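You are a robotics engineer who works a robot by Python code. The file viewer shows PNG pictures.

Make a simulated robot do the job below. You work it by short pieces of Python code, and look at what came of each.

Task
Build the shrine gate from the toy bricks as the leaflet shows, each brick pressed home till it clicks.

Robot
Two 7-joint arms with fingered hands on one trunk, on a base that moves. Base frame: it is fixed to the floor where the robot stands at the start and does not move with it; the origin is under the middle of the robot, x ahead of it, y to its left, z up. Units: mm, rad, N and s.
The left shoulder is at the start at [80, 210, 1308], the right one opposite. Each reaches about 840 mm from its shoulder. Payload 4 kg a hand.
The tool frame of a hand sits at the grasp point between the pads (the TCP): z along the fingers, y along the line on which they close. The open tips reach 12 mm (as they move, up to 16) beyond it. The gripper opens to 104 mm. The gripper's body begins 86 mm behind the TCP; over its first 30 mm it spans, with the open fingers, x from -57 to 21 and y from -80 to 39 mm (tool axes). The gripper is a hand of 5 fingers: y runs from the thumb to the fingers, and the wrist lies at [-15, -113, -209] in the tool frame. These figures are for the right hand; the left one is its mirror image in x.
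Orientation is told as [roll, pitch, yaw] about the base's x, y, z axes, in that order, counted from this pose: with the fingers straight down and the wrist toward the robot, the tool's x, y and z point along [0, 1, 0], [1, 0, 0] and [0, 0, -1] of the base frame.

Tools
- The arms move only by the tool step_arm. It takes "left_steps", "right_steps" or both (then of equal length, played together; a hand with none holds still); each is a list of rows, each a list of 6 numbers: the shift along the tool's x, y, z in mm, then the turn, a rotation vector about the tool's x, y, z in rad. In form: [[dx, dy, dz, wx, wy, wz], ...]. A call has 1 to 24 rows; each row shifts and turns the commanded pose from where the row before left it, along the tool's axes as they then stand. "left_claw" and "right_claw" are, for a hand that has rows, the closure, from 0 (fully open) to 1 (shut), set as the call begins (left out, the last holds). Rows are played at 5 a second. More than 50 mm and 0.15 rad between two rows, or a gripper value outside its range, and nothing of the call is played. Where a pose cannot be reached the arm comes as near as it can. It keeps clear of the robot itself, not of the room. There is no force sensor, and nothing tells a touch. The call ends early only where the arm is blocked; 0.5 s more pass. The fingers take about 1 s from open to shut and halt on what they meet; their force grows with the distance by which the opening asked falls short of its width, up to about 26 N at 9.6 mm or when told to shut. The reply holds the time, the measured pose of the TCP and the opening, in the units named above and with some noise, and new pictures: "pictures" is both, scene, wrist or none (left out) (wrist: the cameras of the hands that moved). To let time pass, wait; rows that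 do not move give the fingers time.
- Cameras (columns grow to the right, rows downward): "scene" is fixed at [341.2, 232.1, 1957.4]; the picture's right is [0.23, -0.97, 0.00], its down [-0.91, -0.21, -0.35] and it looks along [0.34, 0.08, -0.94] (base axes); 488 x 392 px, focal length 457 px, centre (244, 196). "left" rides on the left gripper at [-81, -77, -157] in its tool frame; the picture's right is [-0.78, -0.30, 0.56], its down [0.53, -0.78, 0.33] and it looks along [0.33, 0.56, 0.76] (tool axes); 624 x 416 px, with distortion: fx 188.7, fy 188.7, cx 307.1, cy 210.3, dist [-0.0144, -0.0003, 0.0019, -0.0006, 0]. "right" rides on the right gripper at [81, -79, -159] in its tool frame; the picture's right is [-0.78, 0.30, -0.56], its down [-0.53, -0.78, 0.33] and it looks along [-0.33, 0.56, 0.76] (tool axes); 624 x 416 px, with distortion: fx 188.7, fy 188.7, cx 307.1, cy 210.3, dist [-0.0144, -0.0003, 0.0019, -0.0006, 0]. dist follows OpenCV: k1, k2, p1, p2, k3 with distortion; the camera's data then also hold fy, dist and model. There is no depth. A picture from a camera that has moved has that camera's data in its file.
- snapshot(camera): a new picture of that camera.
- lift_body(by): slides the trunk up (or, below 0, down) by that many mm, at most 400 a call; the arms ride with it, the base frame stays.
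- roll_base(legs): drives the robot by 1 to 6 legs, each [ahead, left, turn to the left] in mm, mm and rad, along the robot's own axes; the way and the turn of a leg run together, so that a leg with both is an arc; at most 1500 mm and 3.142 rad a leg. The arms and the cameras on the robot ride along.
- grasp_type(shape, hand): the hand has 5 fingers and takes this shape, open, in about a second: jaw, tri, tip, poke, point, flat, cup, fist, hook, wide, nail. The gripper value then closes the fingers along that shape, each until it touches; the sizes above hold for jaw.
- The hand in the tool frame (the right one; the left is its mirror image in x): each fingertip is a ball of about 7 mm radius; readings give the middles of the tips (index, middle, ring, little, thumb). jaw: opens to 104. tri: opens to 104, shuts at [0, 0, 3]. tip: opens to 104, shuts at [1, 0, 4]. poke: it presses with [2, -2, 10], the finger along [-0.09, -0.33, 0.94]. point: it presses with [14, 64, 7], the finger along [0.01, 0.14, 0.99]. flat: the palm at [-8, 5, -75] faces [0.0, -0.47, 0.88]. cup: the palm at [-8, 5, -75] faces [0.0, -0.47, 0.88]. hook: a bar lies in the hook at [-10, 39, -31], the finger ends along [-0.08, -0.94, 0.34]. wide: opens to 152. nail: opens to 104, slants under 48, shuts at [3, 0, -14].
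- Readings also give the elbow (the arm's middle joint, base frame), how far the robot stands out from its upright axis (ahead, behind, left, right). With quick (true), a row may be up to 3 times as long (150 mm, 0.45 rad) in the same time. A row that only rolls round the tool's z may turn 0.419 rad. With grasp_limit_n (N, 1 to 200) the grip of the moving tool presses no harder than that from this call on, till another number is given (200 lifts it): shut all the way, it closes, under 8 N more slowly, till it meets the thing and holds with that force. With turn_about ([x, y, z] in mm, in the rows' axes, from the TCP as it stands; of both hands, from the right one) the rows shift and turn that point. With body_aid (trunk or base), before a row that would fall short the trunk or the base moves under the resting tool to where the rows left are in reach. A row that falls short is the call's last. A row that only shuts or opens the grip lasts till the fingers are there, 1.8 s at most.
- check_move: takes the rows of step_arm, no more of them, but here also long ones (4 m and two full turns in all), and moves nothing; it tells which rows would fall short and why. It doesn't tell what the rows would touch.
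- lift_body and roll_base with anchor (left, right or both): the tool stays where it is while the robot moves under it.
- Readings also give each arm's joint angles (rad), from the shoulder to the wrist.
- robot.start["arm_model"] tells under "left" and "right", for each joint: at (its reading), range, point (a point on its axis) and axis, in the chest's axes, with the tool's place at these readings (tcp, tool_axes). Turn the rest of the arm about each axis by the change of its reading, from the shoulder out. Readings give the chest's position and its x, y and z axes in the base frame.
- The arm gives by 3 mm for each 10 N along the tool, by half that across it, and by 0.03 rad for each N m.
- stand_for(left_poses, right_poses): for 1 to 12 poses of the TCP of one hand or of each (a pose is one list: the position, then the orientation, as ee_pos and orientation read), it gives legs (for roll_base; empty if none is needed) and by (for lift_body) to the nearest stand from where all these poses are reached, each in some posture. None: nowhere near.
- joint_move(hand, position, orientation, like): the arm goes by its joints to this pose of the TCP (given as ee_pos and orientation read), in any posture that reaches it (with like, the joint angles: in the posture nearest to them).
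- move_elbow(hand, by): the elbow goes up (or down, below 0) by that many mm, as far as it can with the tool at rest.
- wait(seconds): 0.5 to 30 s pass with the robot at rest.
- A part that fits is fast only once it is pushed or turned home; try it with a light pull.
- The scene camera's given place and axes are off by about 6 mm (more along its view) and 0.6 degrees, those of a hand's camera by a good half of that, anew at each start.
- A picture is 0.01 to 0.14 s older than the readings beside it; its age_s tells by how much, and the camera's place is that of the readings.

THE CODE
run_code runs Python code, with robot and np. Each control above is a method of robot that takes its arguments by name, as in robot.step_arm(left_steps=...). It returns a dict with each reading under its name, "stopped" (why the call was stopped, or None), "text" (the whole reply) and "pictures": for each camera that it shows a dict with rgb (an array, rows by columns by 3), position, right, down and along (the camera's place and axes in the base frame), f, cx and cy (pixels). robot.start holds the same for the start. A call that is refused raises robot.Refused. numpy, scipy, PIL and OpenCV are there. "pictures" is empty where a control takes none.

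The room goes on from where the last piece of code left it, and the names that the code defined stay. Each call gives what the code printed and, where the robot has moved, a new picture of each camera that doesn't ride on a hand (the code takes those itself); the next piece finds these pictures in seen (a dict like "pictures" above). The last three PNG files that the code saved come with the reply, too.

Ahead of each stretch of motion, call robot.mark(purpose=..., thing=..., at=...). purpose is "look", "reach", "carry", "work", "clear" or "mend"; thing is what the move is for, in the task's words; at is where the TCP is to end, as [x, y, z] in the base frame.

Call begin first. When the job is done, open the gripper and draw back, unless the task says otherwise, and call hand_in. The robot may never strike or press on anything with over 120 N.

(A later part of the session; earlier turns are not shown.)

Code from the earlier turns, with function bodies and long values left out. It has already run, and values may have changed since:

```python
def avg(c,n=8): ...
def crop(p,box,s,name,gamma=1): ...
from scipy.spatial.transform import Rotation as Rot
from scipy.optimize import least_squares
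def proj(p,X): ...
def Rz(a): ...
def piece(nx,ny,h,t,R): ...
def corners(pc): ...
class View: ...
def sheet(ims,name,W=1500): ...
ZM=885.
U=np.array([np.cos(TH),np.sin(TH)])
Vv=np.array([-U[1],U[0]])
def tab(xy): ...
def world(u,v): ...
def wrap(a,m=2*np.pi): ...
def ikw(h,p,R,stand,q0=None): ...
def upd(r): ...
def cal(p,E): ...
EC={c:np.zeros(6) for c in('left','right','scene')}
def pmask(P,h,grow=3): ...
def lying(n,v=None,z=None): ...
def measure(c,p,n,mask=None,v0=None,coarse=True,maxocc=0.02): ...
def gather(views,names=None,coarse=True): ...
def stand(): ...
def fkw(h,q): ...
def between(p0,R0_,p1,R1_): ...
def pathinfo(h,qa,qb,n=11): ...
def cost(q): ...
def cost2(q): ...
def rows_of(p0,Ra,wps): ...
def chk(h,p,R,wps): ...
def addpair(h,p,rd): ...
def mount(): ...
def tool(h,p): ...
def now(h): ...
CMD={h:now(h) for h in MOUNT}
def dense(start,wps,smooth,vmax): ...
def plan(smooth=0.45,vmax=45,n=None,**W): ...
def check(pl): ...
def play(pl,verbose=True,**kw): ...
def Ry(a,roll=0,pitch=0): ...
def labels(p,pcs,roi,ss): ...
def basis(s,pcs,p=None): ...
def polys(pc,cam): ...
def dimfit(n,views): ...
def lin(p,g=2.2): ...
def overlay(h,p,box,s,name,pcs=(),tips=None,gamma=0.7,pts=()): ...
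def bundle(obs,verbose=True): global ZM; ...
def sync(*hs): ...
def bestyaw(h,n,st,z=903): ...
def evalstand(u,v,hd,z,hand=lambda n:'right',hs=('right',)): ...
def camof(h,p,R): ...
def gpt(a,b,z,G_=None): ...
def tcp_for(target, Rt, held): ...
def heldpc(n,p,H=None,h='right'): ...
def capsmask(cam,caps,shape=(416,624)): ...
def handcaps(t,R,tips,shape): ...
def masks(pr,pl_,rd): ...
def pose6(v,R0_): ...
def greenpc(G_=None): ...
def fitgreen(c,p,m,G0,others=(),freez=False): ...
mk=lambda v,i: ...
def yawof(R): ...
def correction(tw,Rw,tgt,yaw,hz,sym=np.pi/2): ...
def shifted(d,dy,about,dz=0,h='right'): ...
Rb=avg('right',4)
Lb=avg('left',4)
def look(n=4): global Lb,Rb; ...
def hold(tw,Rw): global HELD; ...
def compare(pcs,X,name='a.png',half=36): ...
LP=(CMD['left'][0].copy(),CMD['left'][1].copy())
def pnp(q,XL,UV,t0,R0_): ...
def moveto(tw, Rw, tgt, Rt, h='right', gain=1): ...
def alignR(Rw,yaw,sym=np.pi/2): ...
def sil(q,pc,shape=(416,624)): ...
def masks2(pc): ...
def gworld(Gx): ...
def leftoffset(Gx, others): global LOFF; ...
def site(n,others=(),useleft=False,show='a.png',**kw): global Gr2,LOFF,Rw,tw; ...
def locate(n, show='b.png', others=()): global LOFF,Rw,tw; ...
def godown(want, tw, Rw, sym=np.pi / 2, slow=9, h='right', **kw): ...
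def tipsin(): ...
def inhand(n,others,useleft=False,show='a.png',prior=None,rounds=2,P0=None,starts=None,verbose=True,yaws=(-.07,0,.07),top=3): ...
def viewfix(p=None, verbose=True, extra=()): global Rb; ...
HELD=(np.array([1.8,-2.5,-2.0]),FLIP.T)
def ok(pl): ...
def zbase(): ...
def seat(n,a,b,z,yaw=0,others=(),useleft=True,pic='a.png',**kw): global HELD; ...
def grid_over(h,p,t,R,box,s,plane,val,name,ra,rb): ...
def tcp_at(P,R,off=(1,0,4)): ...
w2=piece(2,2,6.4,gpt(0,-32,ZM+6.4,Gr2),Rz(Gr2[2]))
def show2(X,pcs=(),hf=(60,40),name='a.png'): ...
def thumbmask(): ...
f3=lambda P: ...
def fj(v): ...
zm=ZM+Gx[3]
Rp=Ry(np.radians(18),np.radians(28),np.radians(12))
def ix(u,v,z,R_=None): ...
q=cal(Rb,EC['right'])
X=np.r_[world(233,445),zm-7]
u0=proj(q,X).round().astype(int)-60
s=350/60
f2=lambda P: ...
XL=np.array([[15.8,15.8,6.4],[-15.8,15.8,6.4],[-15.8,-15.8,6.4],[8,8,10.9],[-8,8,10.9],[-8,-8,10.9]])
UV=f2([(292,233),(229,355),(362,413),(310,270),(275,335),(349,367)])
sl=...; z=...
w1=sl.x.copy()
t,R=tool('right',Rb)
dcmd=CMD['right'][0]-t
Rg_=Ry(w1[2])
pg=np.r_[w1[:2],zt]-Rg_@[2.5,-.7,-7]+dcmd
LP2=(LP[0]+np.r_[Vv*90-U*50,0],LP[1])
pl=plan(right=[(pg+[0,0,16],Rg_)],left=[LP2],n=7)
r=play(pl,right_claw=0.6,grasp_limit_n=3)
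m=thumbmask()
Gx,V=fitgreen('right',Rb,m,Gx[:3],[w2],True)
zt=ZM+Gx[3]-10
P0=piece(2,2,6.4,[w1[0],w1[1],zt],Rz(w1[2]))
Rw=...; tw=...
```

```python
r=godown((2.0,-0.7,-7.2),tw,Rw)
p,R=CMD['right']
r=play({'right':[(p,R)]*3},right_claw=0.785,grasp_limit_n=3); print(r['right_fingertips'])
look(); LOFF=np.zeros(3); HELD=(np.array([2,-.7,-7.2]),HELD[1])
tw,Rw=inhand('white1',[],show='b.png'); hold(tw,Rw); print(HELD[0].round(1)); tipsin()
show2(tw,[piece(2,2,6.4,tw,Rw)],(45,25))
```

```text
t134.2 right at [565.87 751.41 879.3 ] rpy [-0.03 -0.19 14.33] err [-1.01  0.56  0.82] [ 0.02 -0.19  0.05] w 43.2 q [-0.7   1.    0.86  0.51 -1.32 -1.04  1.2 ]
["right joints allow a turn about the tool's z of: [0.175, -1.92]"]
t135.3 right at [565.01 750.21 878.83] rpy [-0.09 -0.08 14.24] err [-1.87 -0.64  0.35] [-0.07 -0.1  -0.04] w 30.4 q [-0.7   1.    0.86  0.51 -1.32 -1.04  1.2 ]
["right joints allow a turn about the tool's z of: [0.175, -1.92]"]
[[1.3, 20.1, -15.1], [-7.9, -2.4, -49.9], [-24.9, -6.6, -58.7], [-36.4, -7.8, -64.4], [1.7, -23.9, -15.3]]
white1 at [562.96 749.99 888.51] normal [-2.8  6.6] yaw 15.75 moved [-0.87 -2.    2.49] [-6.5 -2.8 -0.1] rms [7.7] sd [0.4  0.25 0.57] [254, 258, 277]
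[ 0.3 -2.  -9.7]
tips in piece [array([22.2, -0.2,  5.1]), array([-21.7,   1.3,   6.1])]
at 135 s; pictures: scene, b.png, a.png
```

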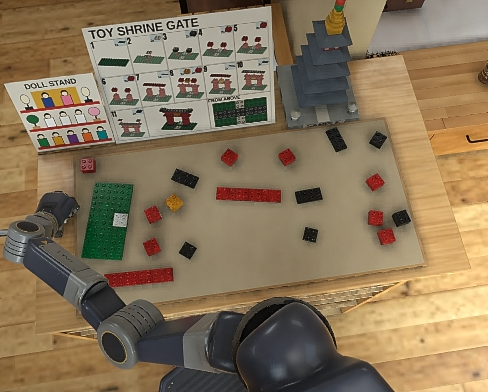

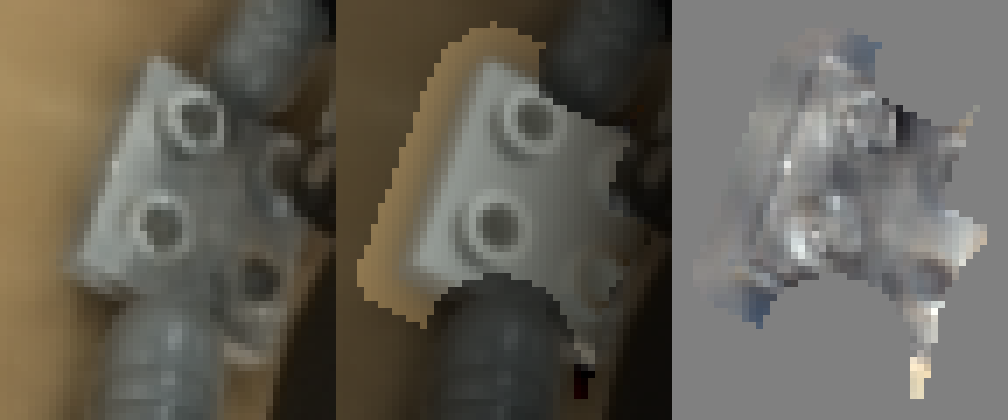

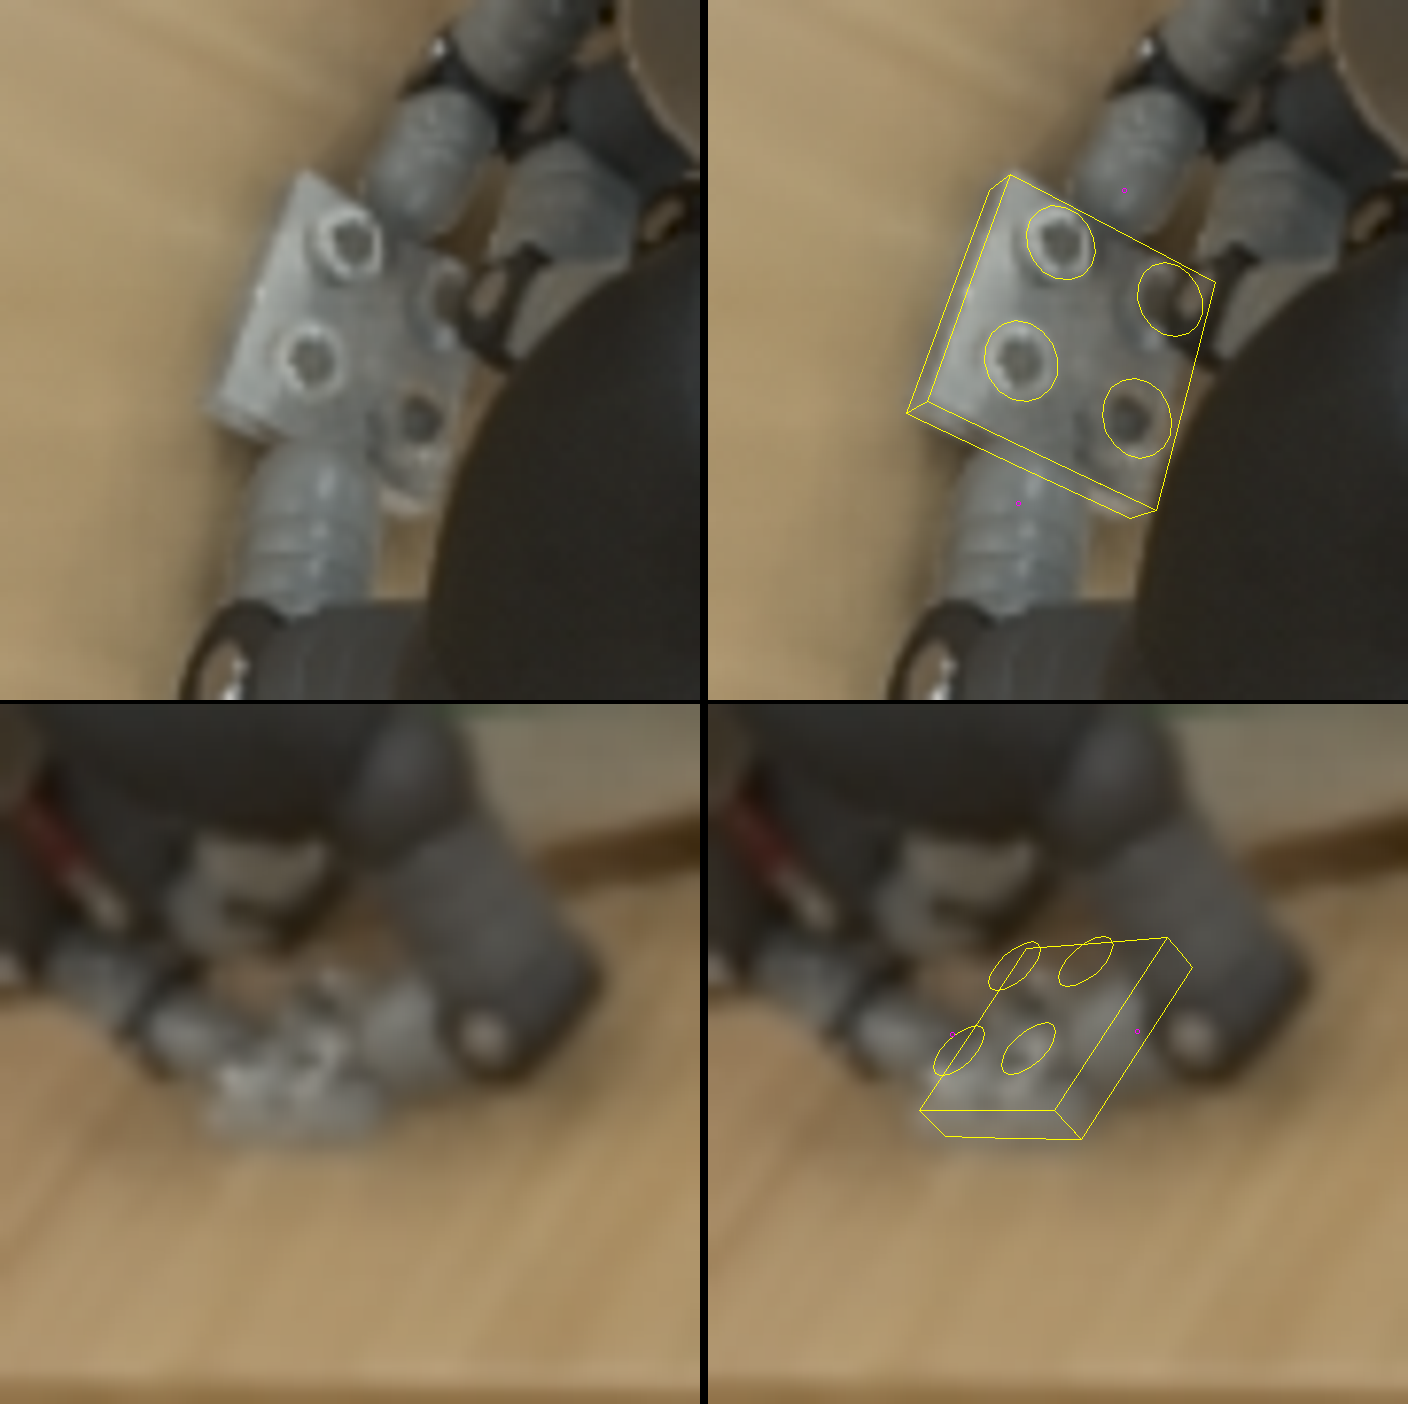

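```python
p,R=CMD['right']; t,Rt_=tool('right',Rb); dcmd=p-t
Gr2=Gx.copy()
Rh=Ry(Gr2[2]); hv=gpt(0,32,zt+10+10.9+11,Gr2)-Rh@np.array([1.5,-1.5,-5])+dcmd
robot.mark(purpose='carry',thing='white 2x2 plate',at=(hv-[0,0,13]).round().tolist())
CMD0=CMD['right']; CMD['right']=(p+[0,0,25],R)
rest=plan(right=[(np.r_[p[:2]+(hv-p)[:2]*.1,hv[2]],R,14),(hv,Rh,22)],smooth=0.3)['right']; CMD['right']=CMD0
r=play({'right':[(p+[0,0,3],R),(p+[0,0,11],R),(p+[0,0,25],R)]+rest}); print(r['right_fingertips'])
HELD=(np.array([1.5,-1.5,-5]),HELD[1])
w2=piece(2,2,6.4,gpt(0,-32,zbase(),Gr2),Rz(Gr2[2]))
site('white1',[w2],show='b.png'); show2(tw,[piece(2,2,6.4,tw,Rw)],(45,25))
```

```text
t137.5 right at [579.48 660.67 911.14] rpy [ 0.12 -0.08 10.14] err [-1.15 -1.64 -1.88] [ 0.13 -0.06  0.26] w 26.3 q [-0.96  0.8   1.03  1.13 -1.15 -1.17  0.88]
["right joints allow a turn about the tool's z of: [1.047, -2.618]"]
[[2.0, 19.1, -13.2], [-7.6, -3.4, -53.8], [-25.0, -6.3, -60.4], [-36.2, -7.4, -66.1], [1.7, -23.1, -15.1]]
green [582.018 632.525   0.171  -0.472]
white1 at [577.33 661.35 916.57] normal [2.6 7.2] yaw 11.80 moved [-0.41 -0.52  0.42] [-0.6  4.9 -0.1] rms [7.2] sd [0.25 0.16 0.41] [289, 287, 289]
in green frame [ 0.29 29.2  21.63] yaw 1.99
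tips in piece [array([20.5, -0.7,  9.2]), array([-21.7,   0.2,   8.2])]
at 138 s; pictures: scene, b.png, a.png
```

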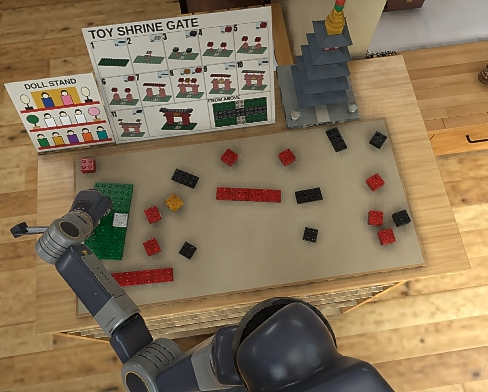

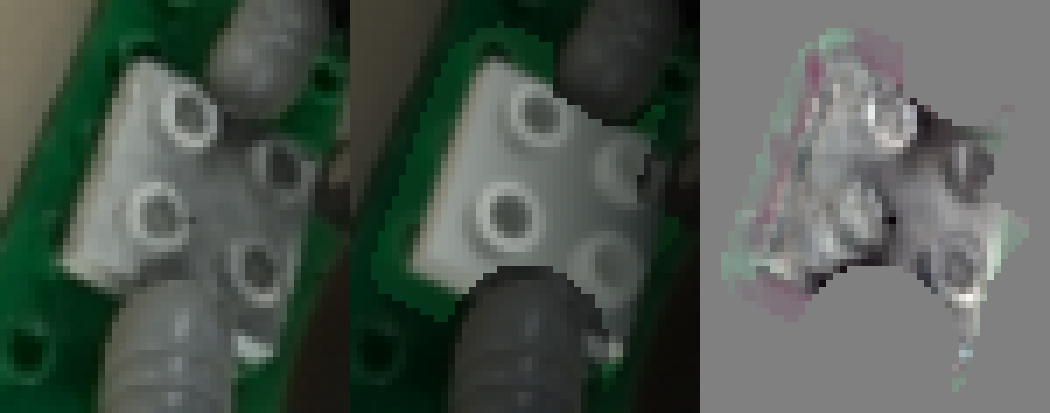

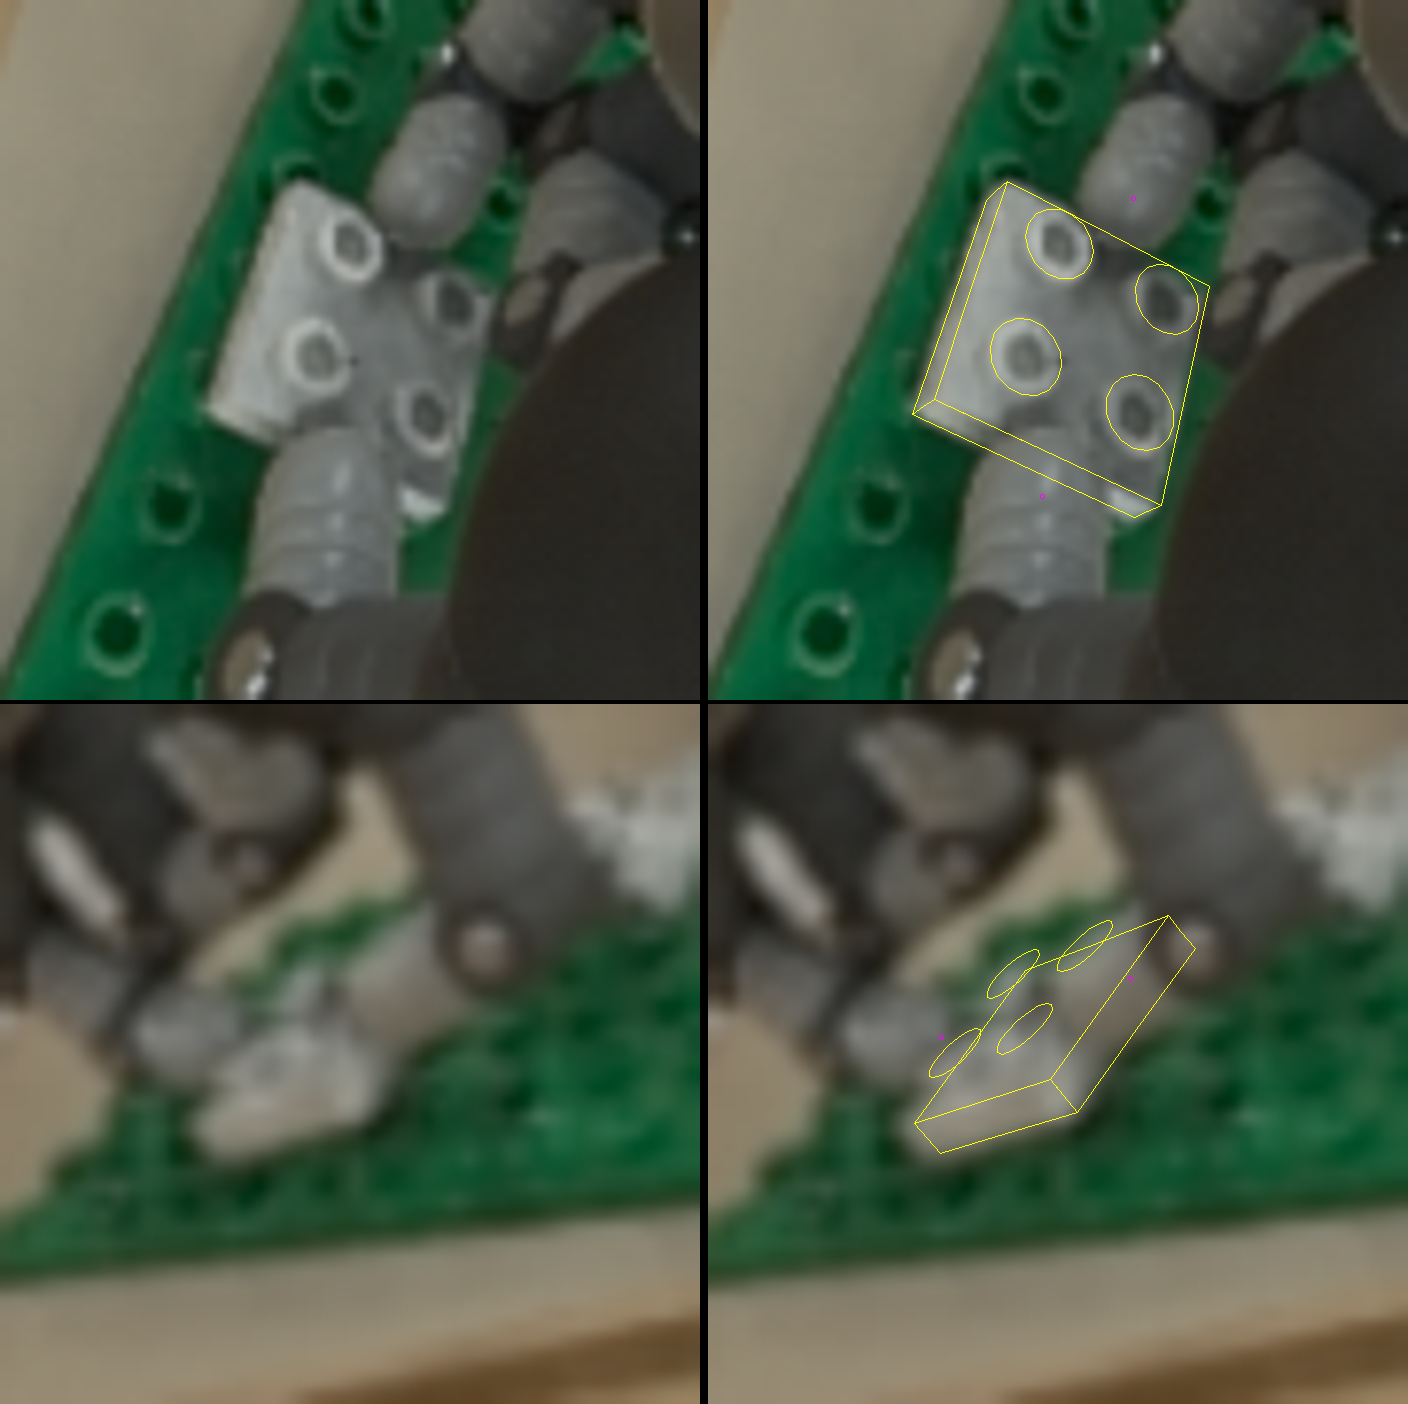

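```python
site('white1',[w2],useleft=True,show='b.png')
q=cal(Rb,EC['right']); u=proj(q,tw).round().astype(int); crop(avg('right',10),(u[0]-26,u[1]-26,u[0]+26,u[1]+26),20,'a.png',0.9); print(u)
ul=proj(cal(Lb,EC['left']),tw).round().astype(int); crop(avg('left',12),(ul[0]-20,ul[1]-20,ul[0]+20,ul[1]+20),25,'c.png',0.9); print(ul)
```

```text
green [582.013 632.495   0.171  -0.525]
LOFF [-3.09  0.42  0.61]
white1 at [577.   661.5  917.14] normal [3.  7.8] yaw 11.69 moved [-0.33  0.15  0.57] [-0.6  0.4 -0.1] rms [7.1, 4.2] sd [0.18 0.11 0.24] [321, 322, 322]
in green frame [-0.01 29.43 22.25] yaw 1.89
tips in piece [array([20.8, -0.8,  8.9]), array([-21.5,  -0. ,   7.5])]
[303 244]
[370 140]
at 138 s; pictures: b.png, a.png, c.png
```

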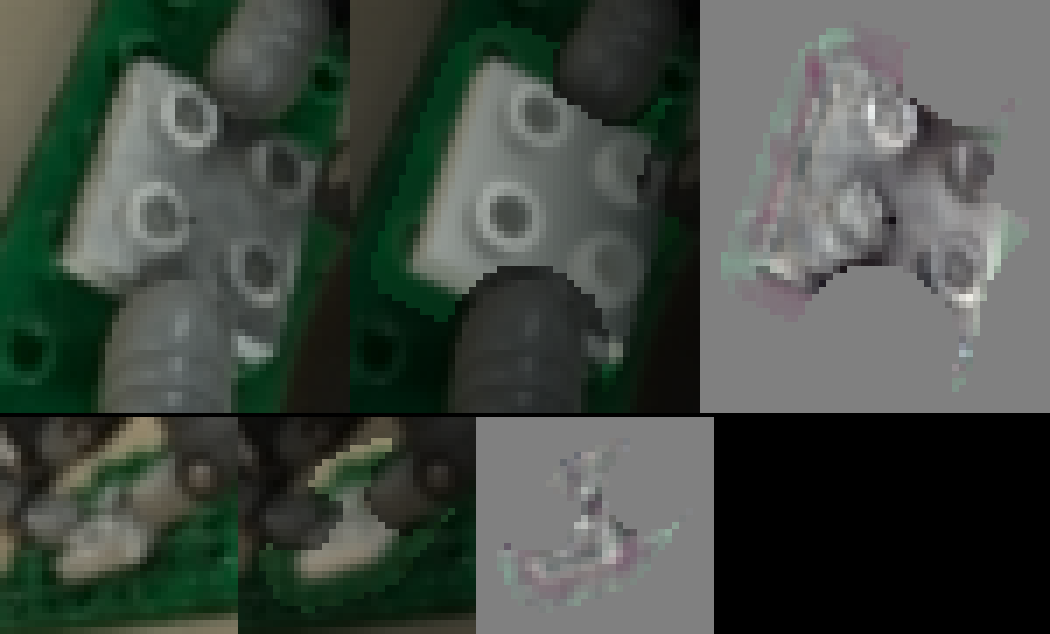

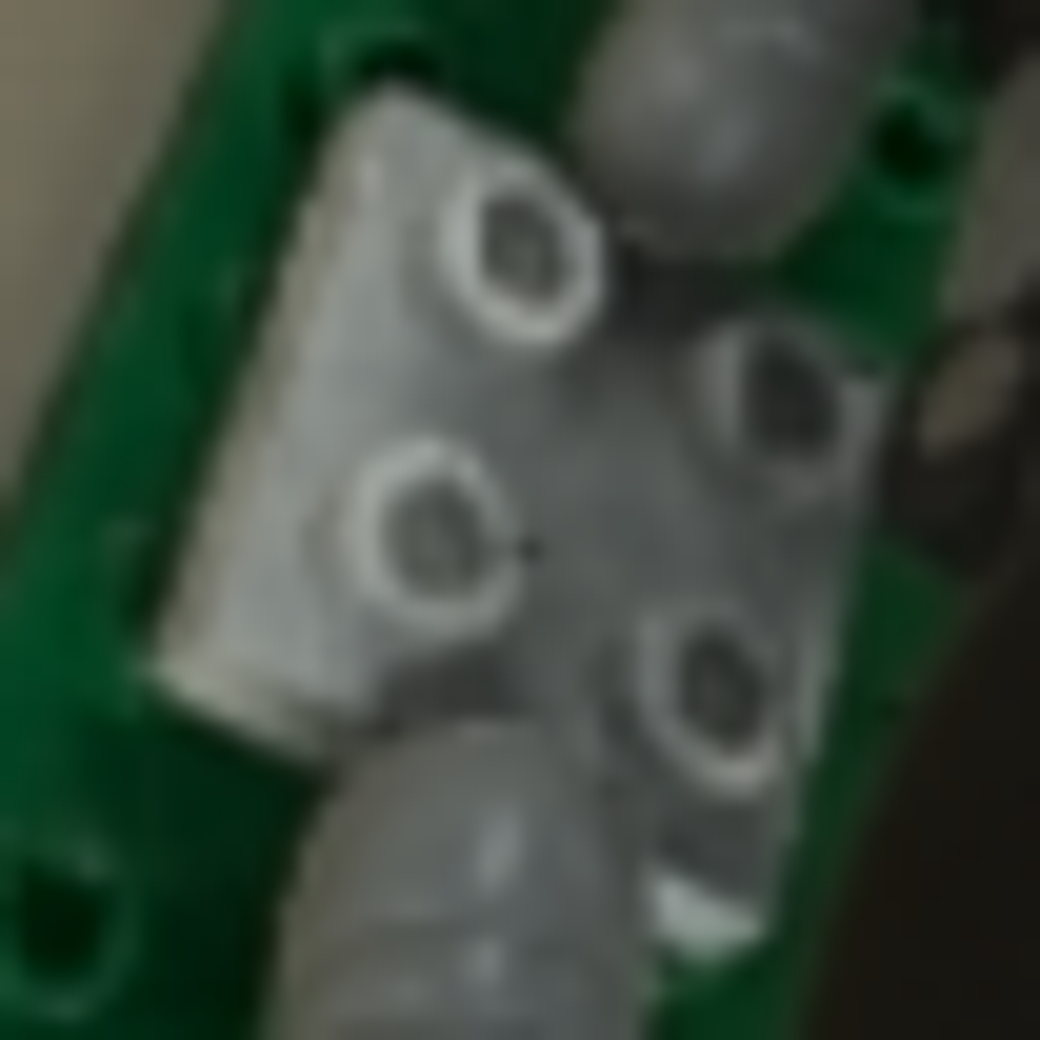

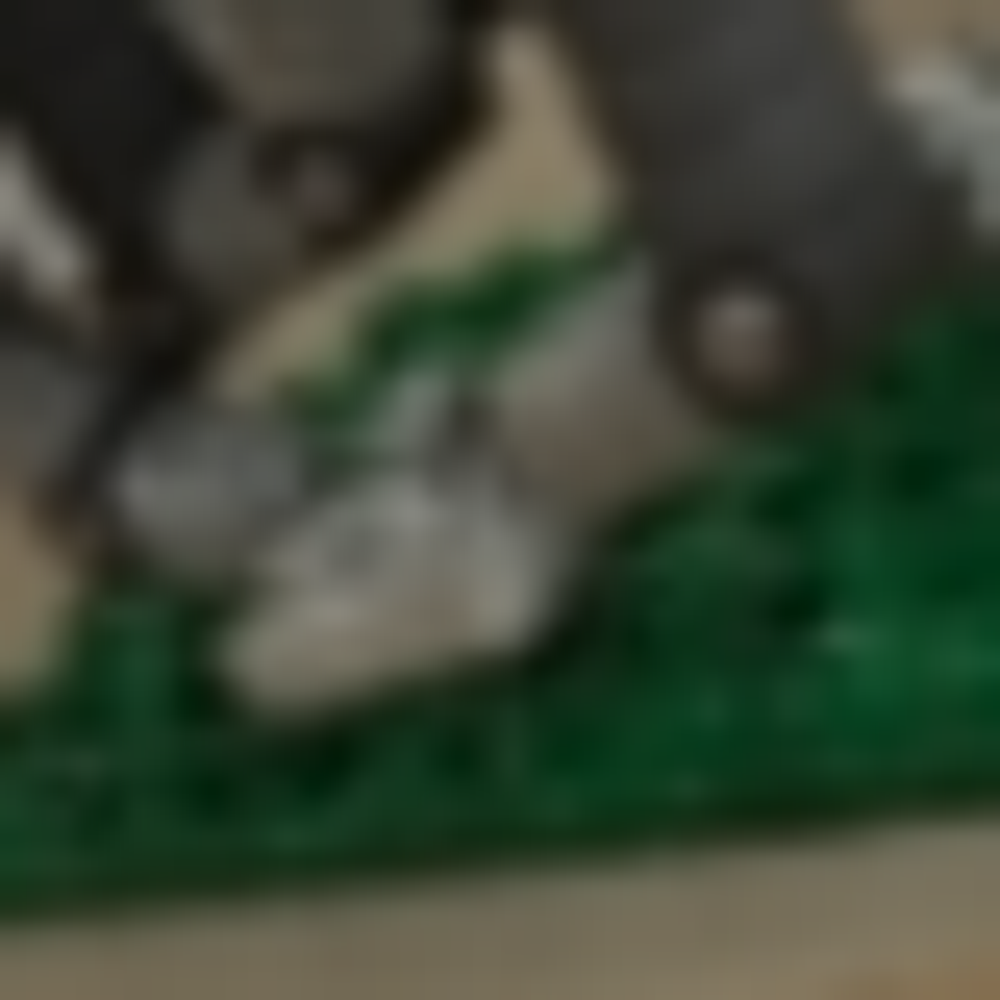

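```python
def partial(Rw,k):
    # keep only the share k of the measured tilt
    y=yawof(Rw); rv=Rot.from_matrix(Rw@Rz(-y)).as_rotvec(); e=Rz(Gr2[2]); l=e.T@rv; l[:2]*=k
    return Rot.from_rotvec(e@l).as_matrix()@Rz(y)
Rw_=partial(Rw,np.array([.6,1]))
p,R=moveto(tw,Rw_,gpt(0,32,ZM+Gr2[3]+12.8,Gr2),Rz(Gr2[2]))
r=play(plan(right=[(p,R,5)],smooth=0.3)); print(r['right_fingertips'])
site('white1',[w2],useleft=True,show='b.png'); show2(tw,[piece(2,2,6.4,gpt(0,32,ZM+Gr2[3]+12.8,Gr2),Rz(Gr2[2]))],(36,20))
```

```text
t139.5 right at [580.95 664.71 901.23] rpy [ 4.56 -4.25  8.15] err [ 0.4  -0.54 -2.45] [0.26 0.1  0.35] w 21.8 q [-1.    0.73  1.02  1.16 -1.15 -1.09  1.02]
["right joints allow a turn about the tool's z of: [1.222, -2.967]"]
[[2.4, 16.0, -15.5], [-7.7, -4.2, -51.5], [-25.7, -5.6, -59.2], [-35.4, -8.1, -65.6], [2.2, -19.1, -15.7]]
green [582.804 633.291   0.172  -0.66 ]
LOFF [-2.38  1.56  0.55]
white1 at [582.17 666.43 907.08] normal [-1.5  2.7] yaw 14.34 moved [ 4.03  1.33 -0.04] [-0.1 -1.1  4.6] rms [6.0, 3.3] sd [0.2  0.11 0.25] [301, 300, 301]
in green frame [ 5.05 32.76 12.33] yaw 4.47
tips in piece [array([13.4, -2.4, 10.6]), array([-21.5,   1.3,   8.9])]
at 140 s; pictures: scene, b.png, a.png
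```

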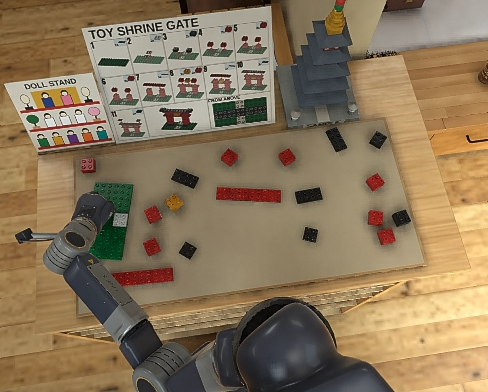

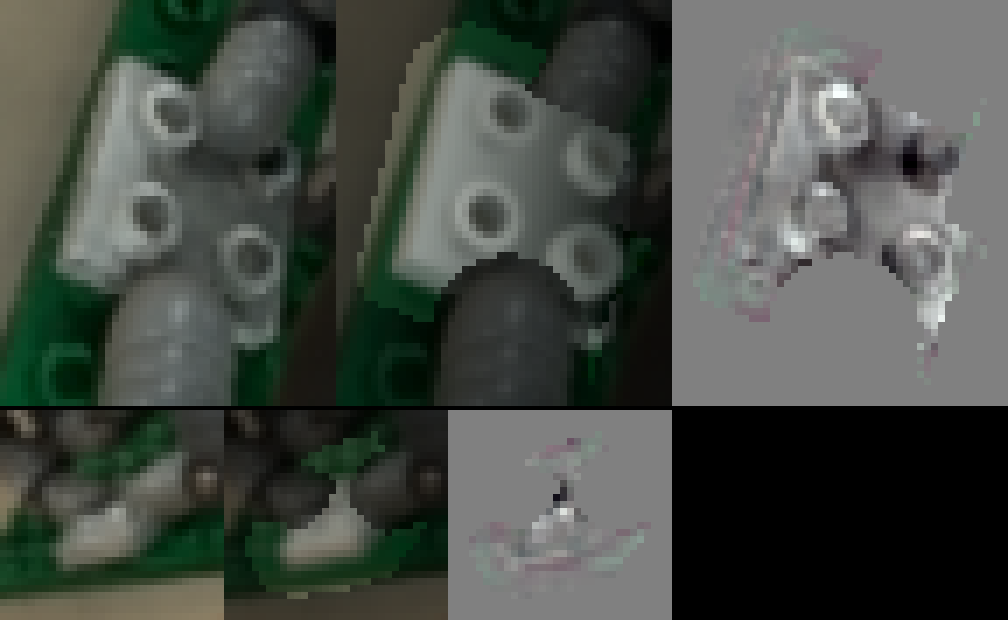

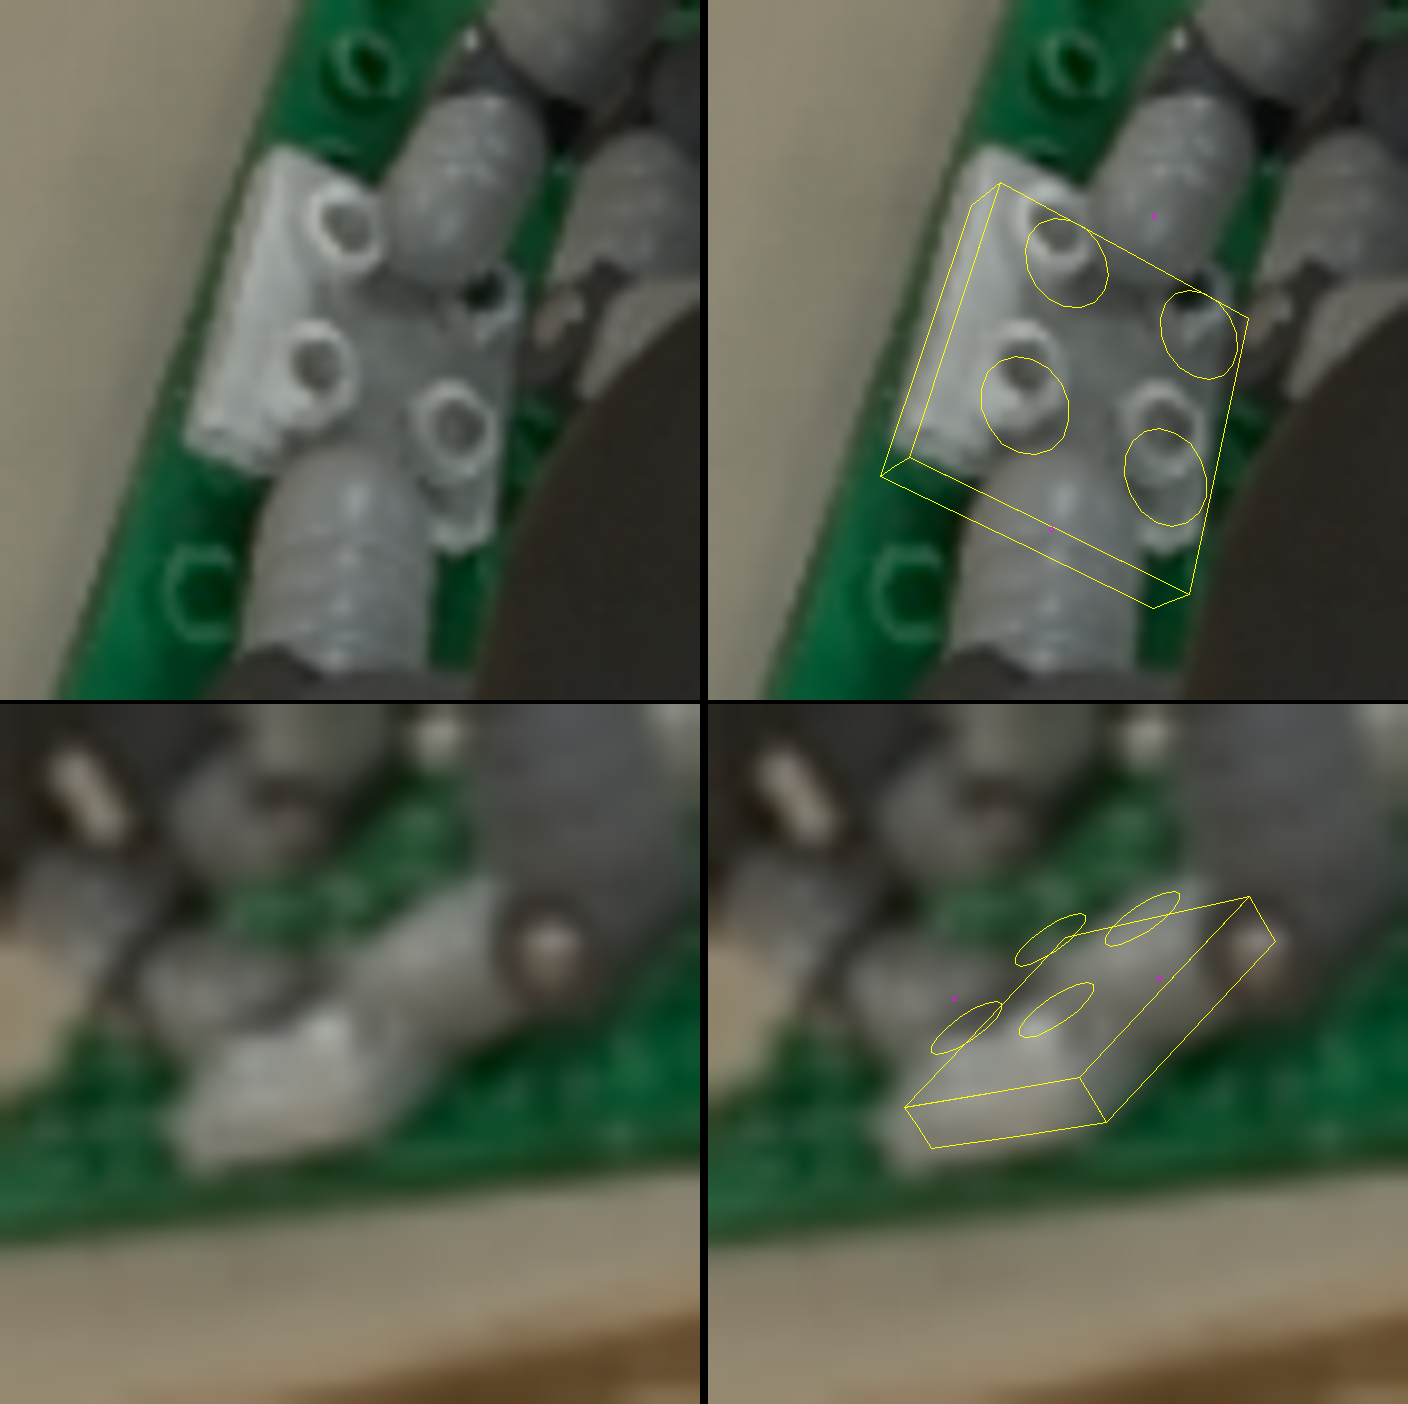

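```python
cam=cal(Rb,EC['right'])['position']
def onray(tw,z,h=8):
    top=tw+[0,0,h]; d=top-cam; return cam+d*(z+h-cam[2])/d[2]-[0,0,h]
tw_=onray(tw,ZM+Gr2[3]+11.3); print((Rz(-Gr2[2])@(tw_-gworld(Gr2)['t'])).round(2))
p,R=moveto(tw_,Rz(yawof(Rw)),gpt(0,32,tw_[2]-0.7,Gr2),Rz(Gr2[2]))
r=play(plan(right=[(p,R,2.5)],smooth=0.3)); print(r['right_fingertips'])
site('white1',[w2],useleft=True,show='b.png'); show2(tw,[piece(2,2,6.4,gpt(0,32,ZM+Gr2[3]+9.3,Gr2),Rz(Gr2[2]))],(36,20))
```

```text
[ 5.69 32.29 11.3 ]
t140.7 right at [574.32 663.06 900.4 ] rpy [ 4.39 -4.42  3.59] err [-0.58 -1.09 -2.58] [ 0.1  -0.1   0.24] w 22.3 q [-1.    0.75  1.01  1.12 -1.22 -1.14  1.14]
["right joints allow a turn about the tool's z of: [1.047, -3.142]"]
[[1.8, 18.2, -13.6], [-8.0, -4.7, -47.0], [-25.6, -8.4, -55.1], [-35.7, -9.0, -61.8], [2.1, -19.2, -15.3]]
green [582.287 632.649   0.172  -1.218]
LOFF [-2.4   0.49 -0.41]
white1 at [577.14 664.14 906.45] normal [0.8 3.3] yaw 16.21 moved [ 1.41 -0.54  0.3 ] [-0.3  2.5  6.4] rms [6.2, 3.0] sd [0.18 0.11 0.25] [277, 282, 278]
in green frame [ 0.31 31.91 12.25] yaw 6.37
tips in piece [array([13.7, -3.7,  9.1]), array([-22.8,   4.7,   7.3])]
at 143 s; pictures: scene, b.png, a.png
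```

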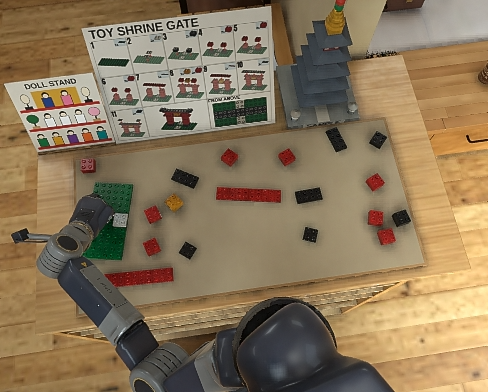

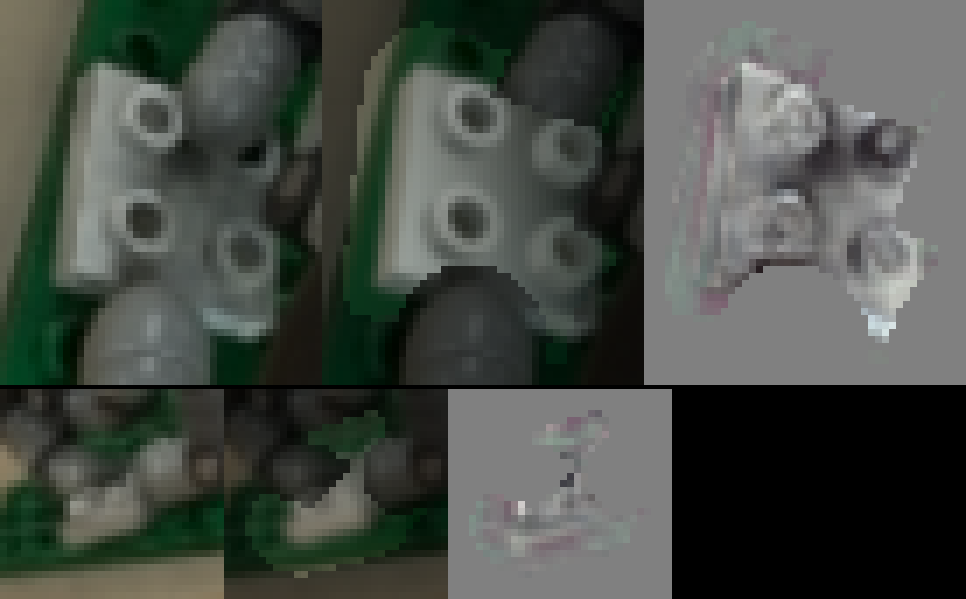

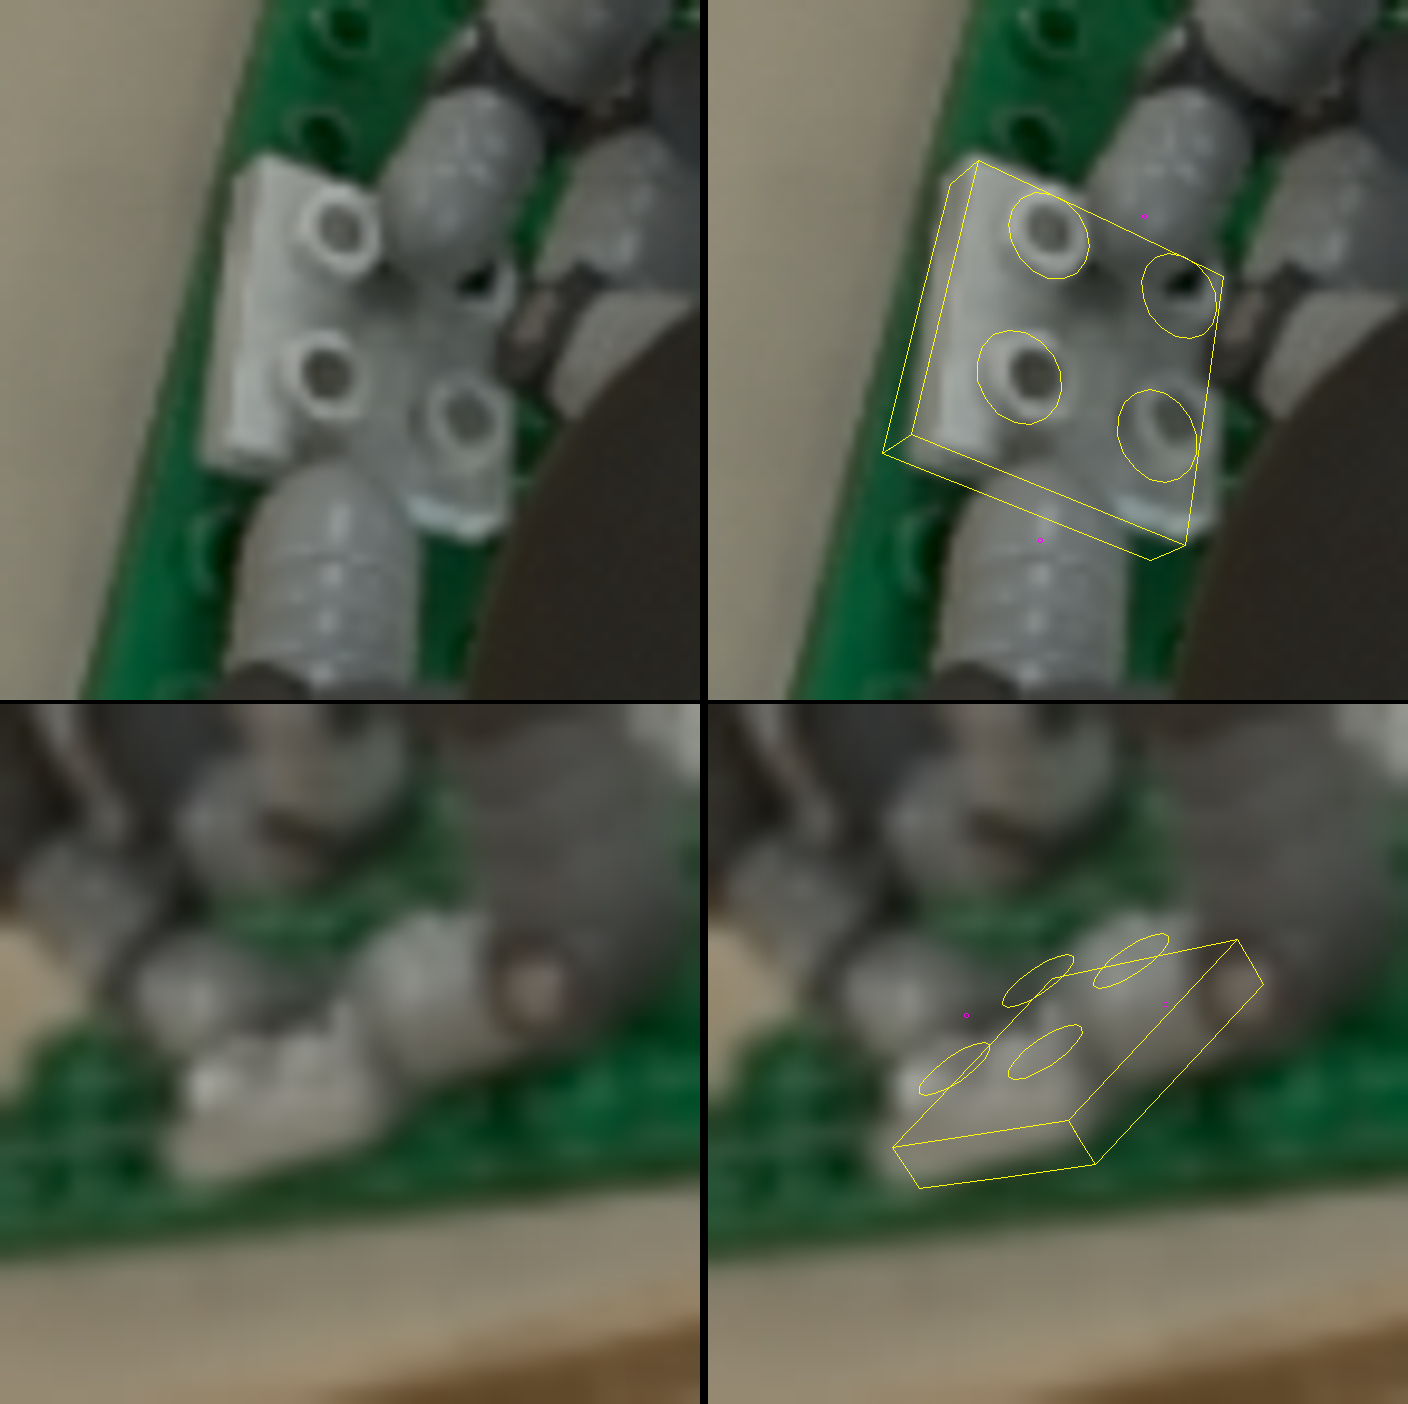

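```python
piv=gpt(8,40,ZM+Gr2[3]+12,Gr2)
p,R=shifted(np.zeros(2),np.radians(-9),piv,-0.5)
r=play(plan(right=[(p,R)],smooth=0.3,n=4)); print(r['right_fingertips'])
seat('white1',0,32,9.3,others=[w2],yaws=(0,.06,.12),starts=[(0,0,c) for c in(0,-2,2)])
```

```text
t148.8 right at [572.05 663.9  902.58] rpy [ 4.08 -4.41 -5.46] err [-1.33 -1.77  0.1 ] [-0.23 -0.08  0.17] w 23.2 q [-0.97  0.82  1.    1.   -1.34 -1.22  1.33]
["right joints allow a turn about the tool's z of: [0.873, -3.142]"]
[[1.4, 19.2, -14.2], [-8.0, -4.7, -47.0], [-25.6, -8.4, -55.1], [-35.7, -9.0, -61.8], [1.9, -20.1, -15.0]]
green [581.688 631.251   0.17    0.211]
LOFF [-4.31  0.26  1.79]
white1 at [576.01 663.33 906.72] normal [-3.   0.1] yaw 9.16 moved [-0.8  -0.85  3.23] [-0.1 -3.  -0.7] rms [5.5, 2.4] sd [0.2  0.13 0.27] [189, 187, 288]
in green frame [-0.18 32.58 11.1 ] yaw -0.56
tips in piece [array([14.3, -3.1, 10.8]), array([-23.6,   7.2,  10.7])]
at 149 s; pictures: scene, b.png, a.png
```

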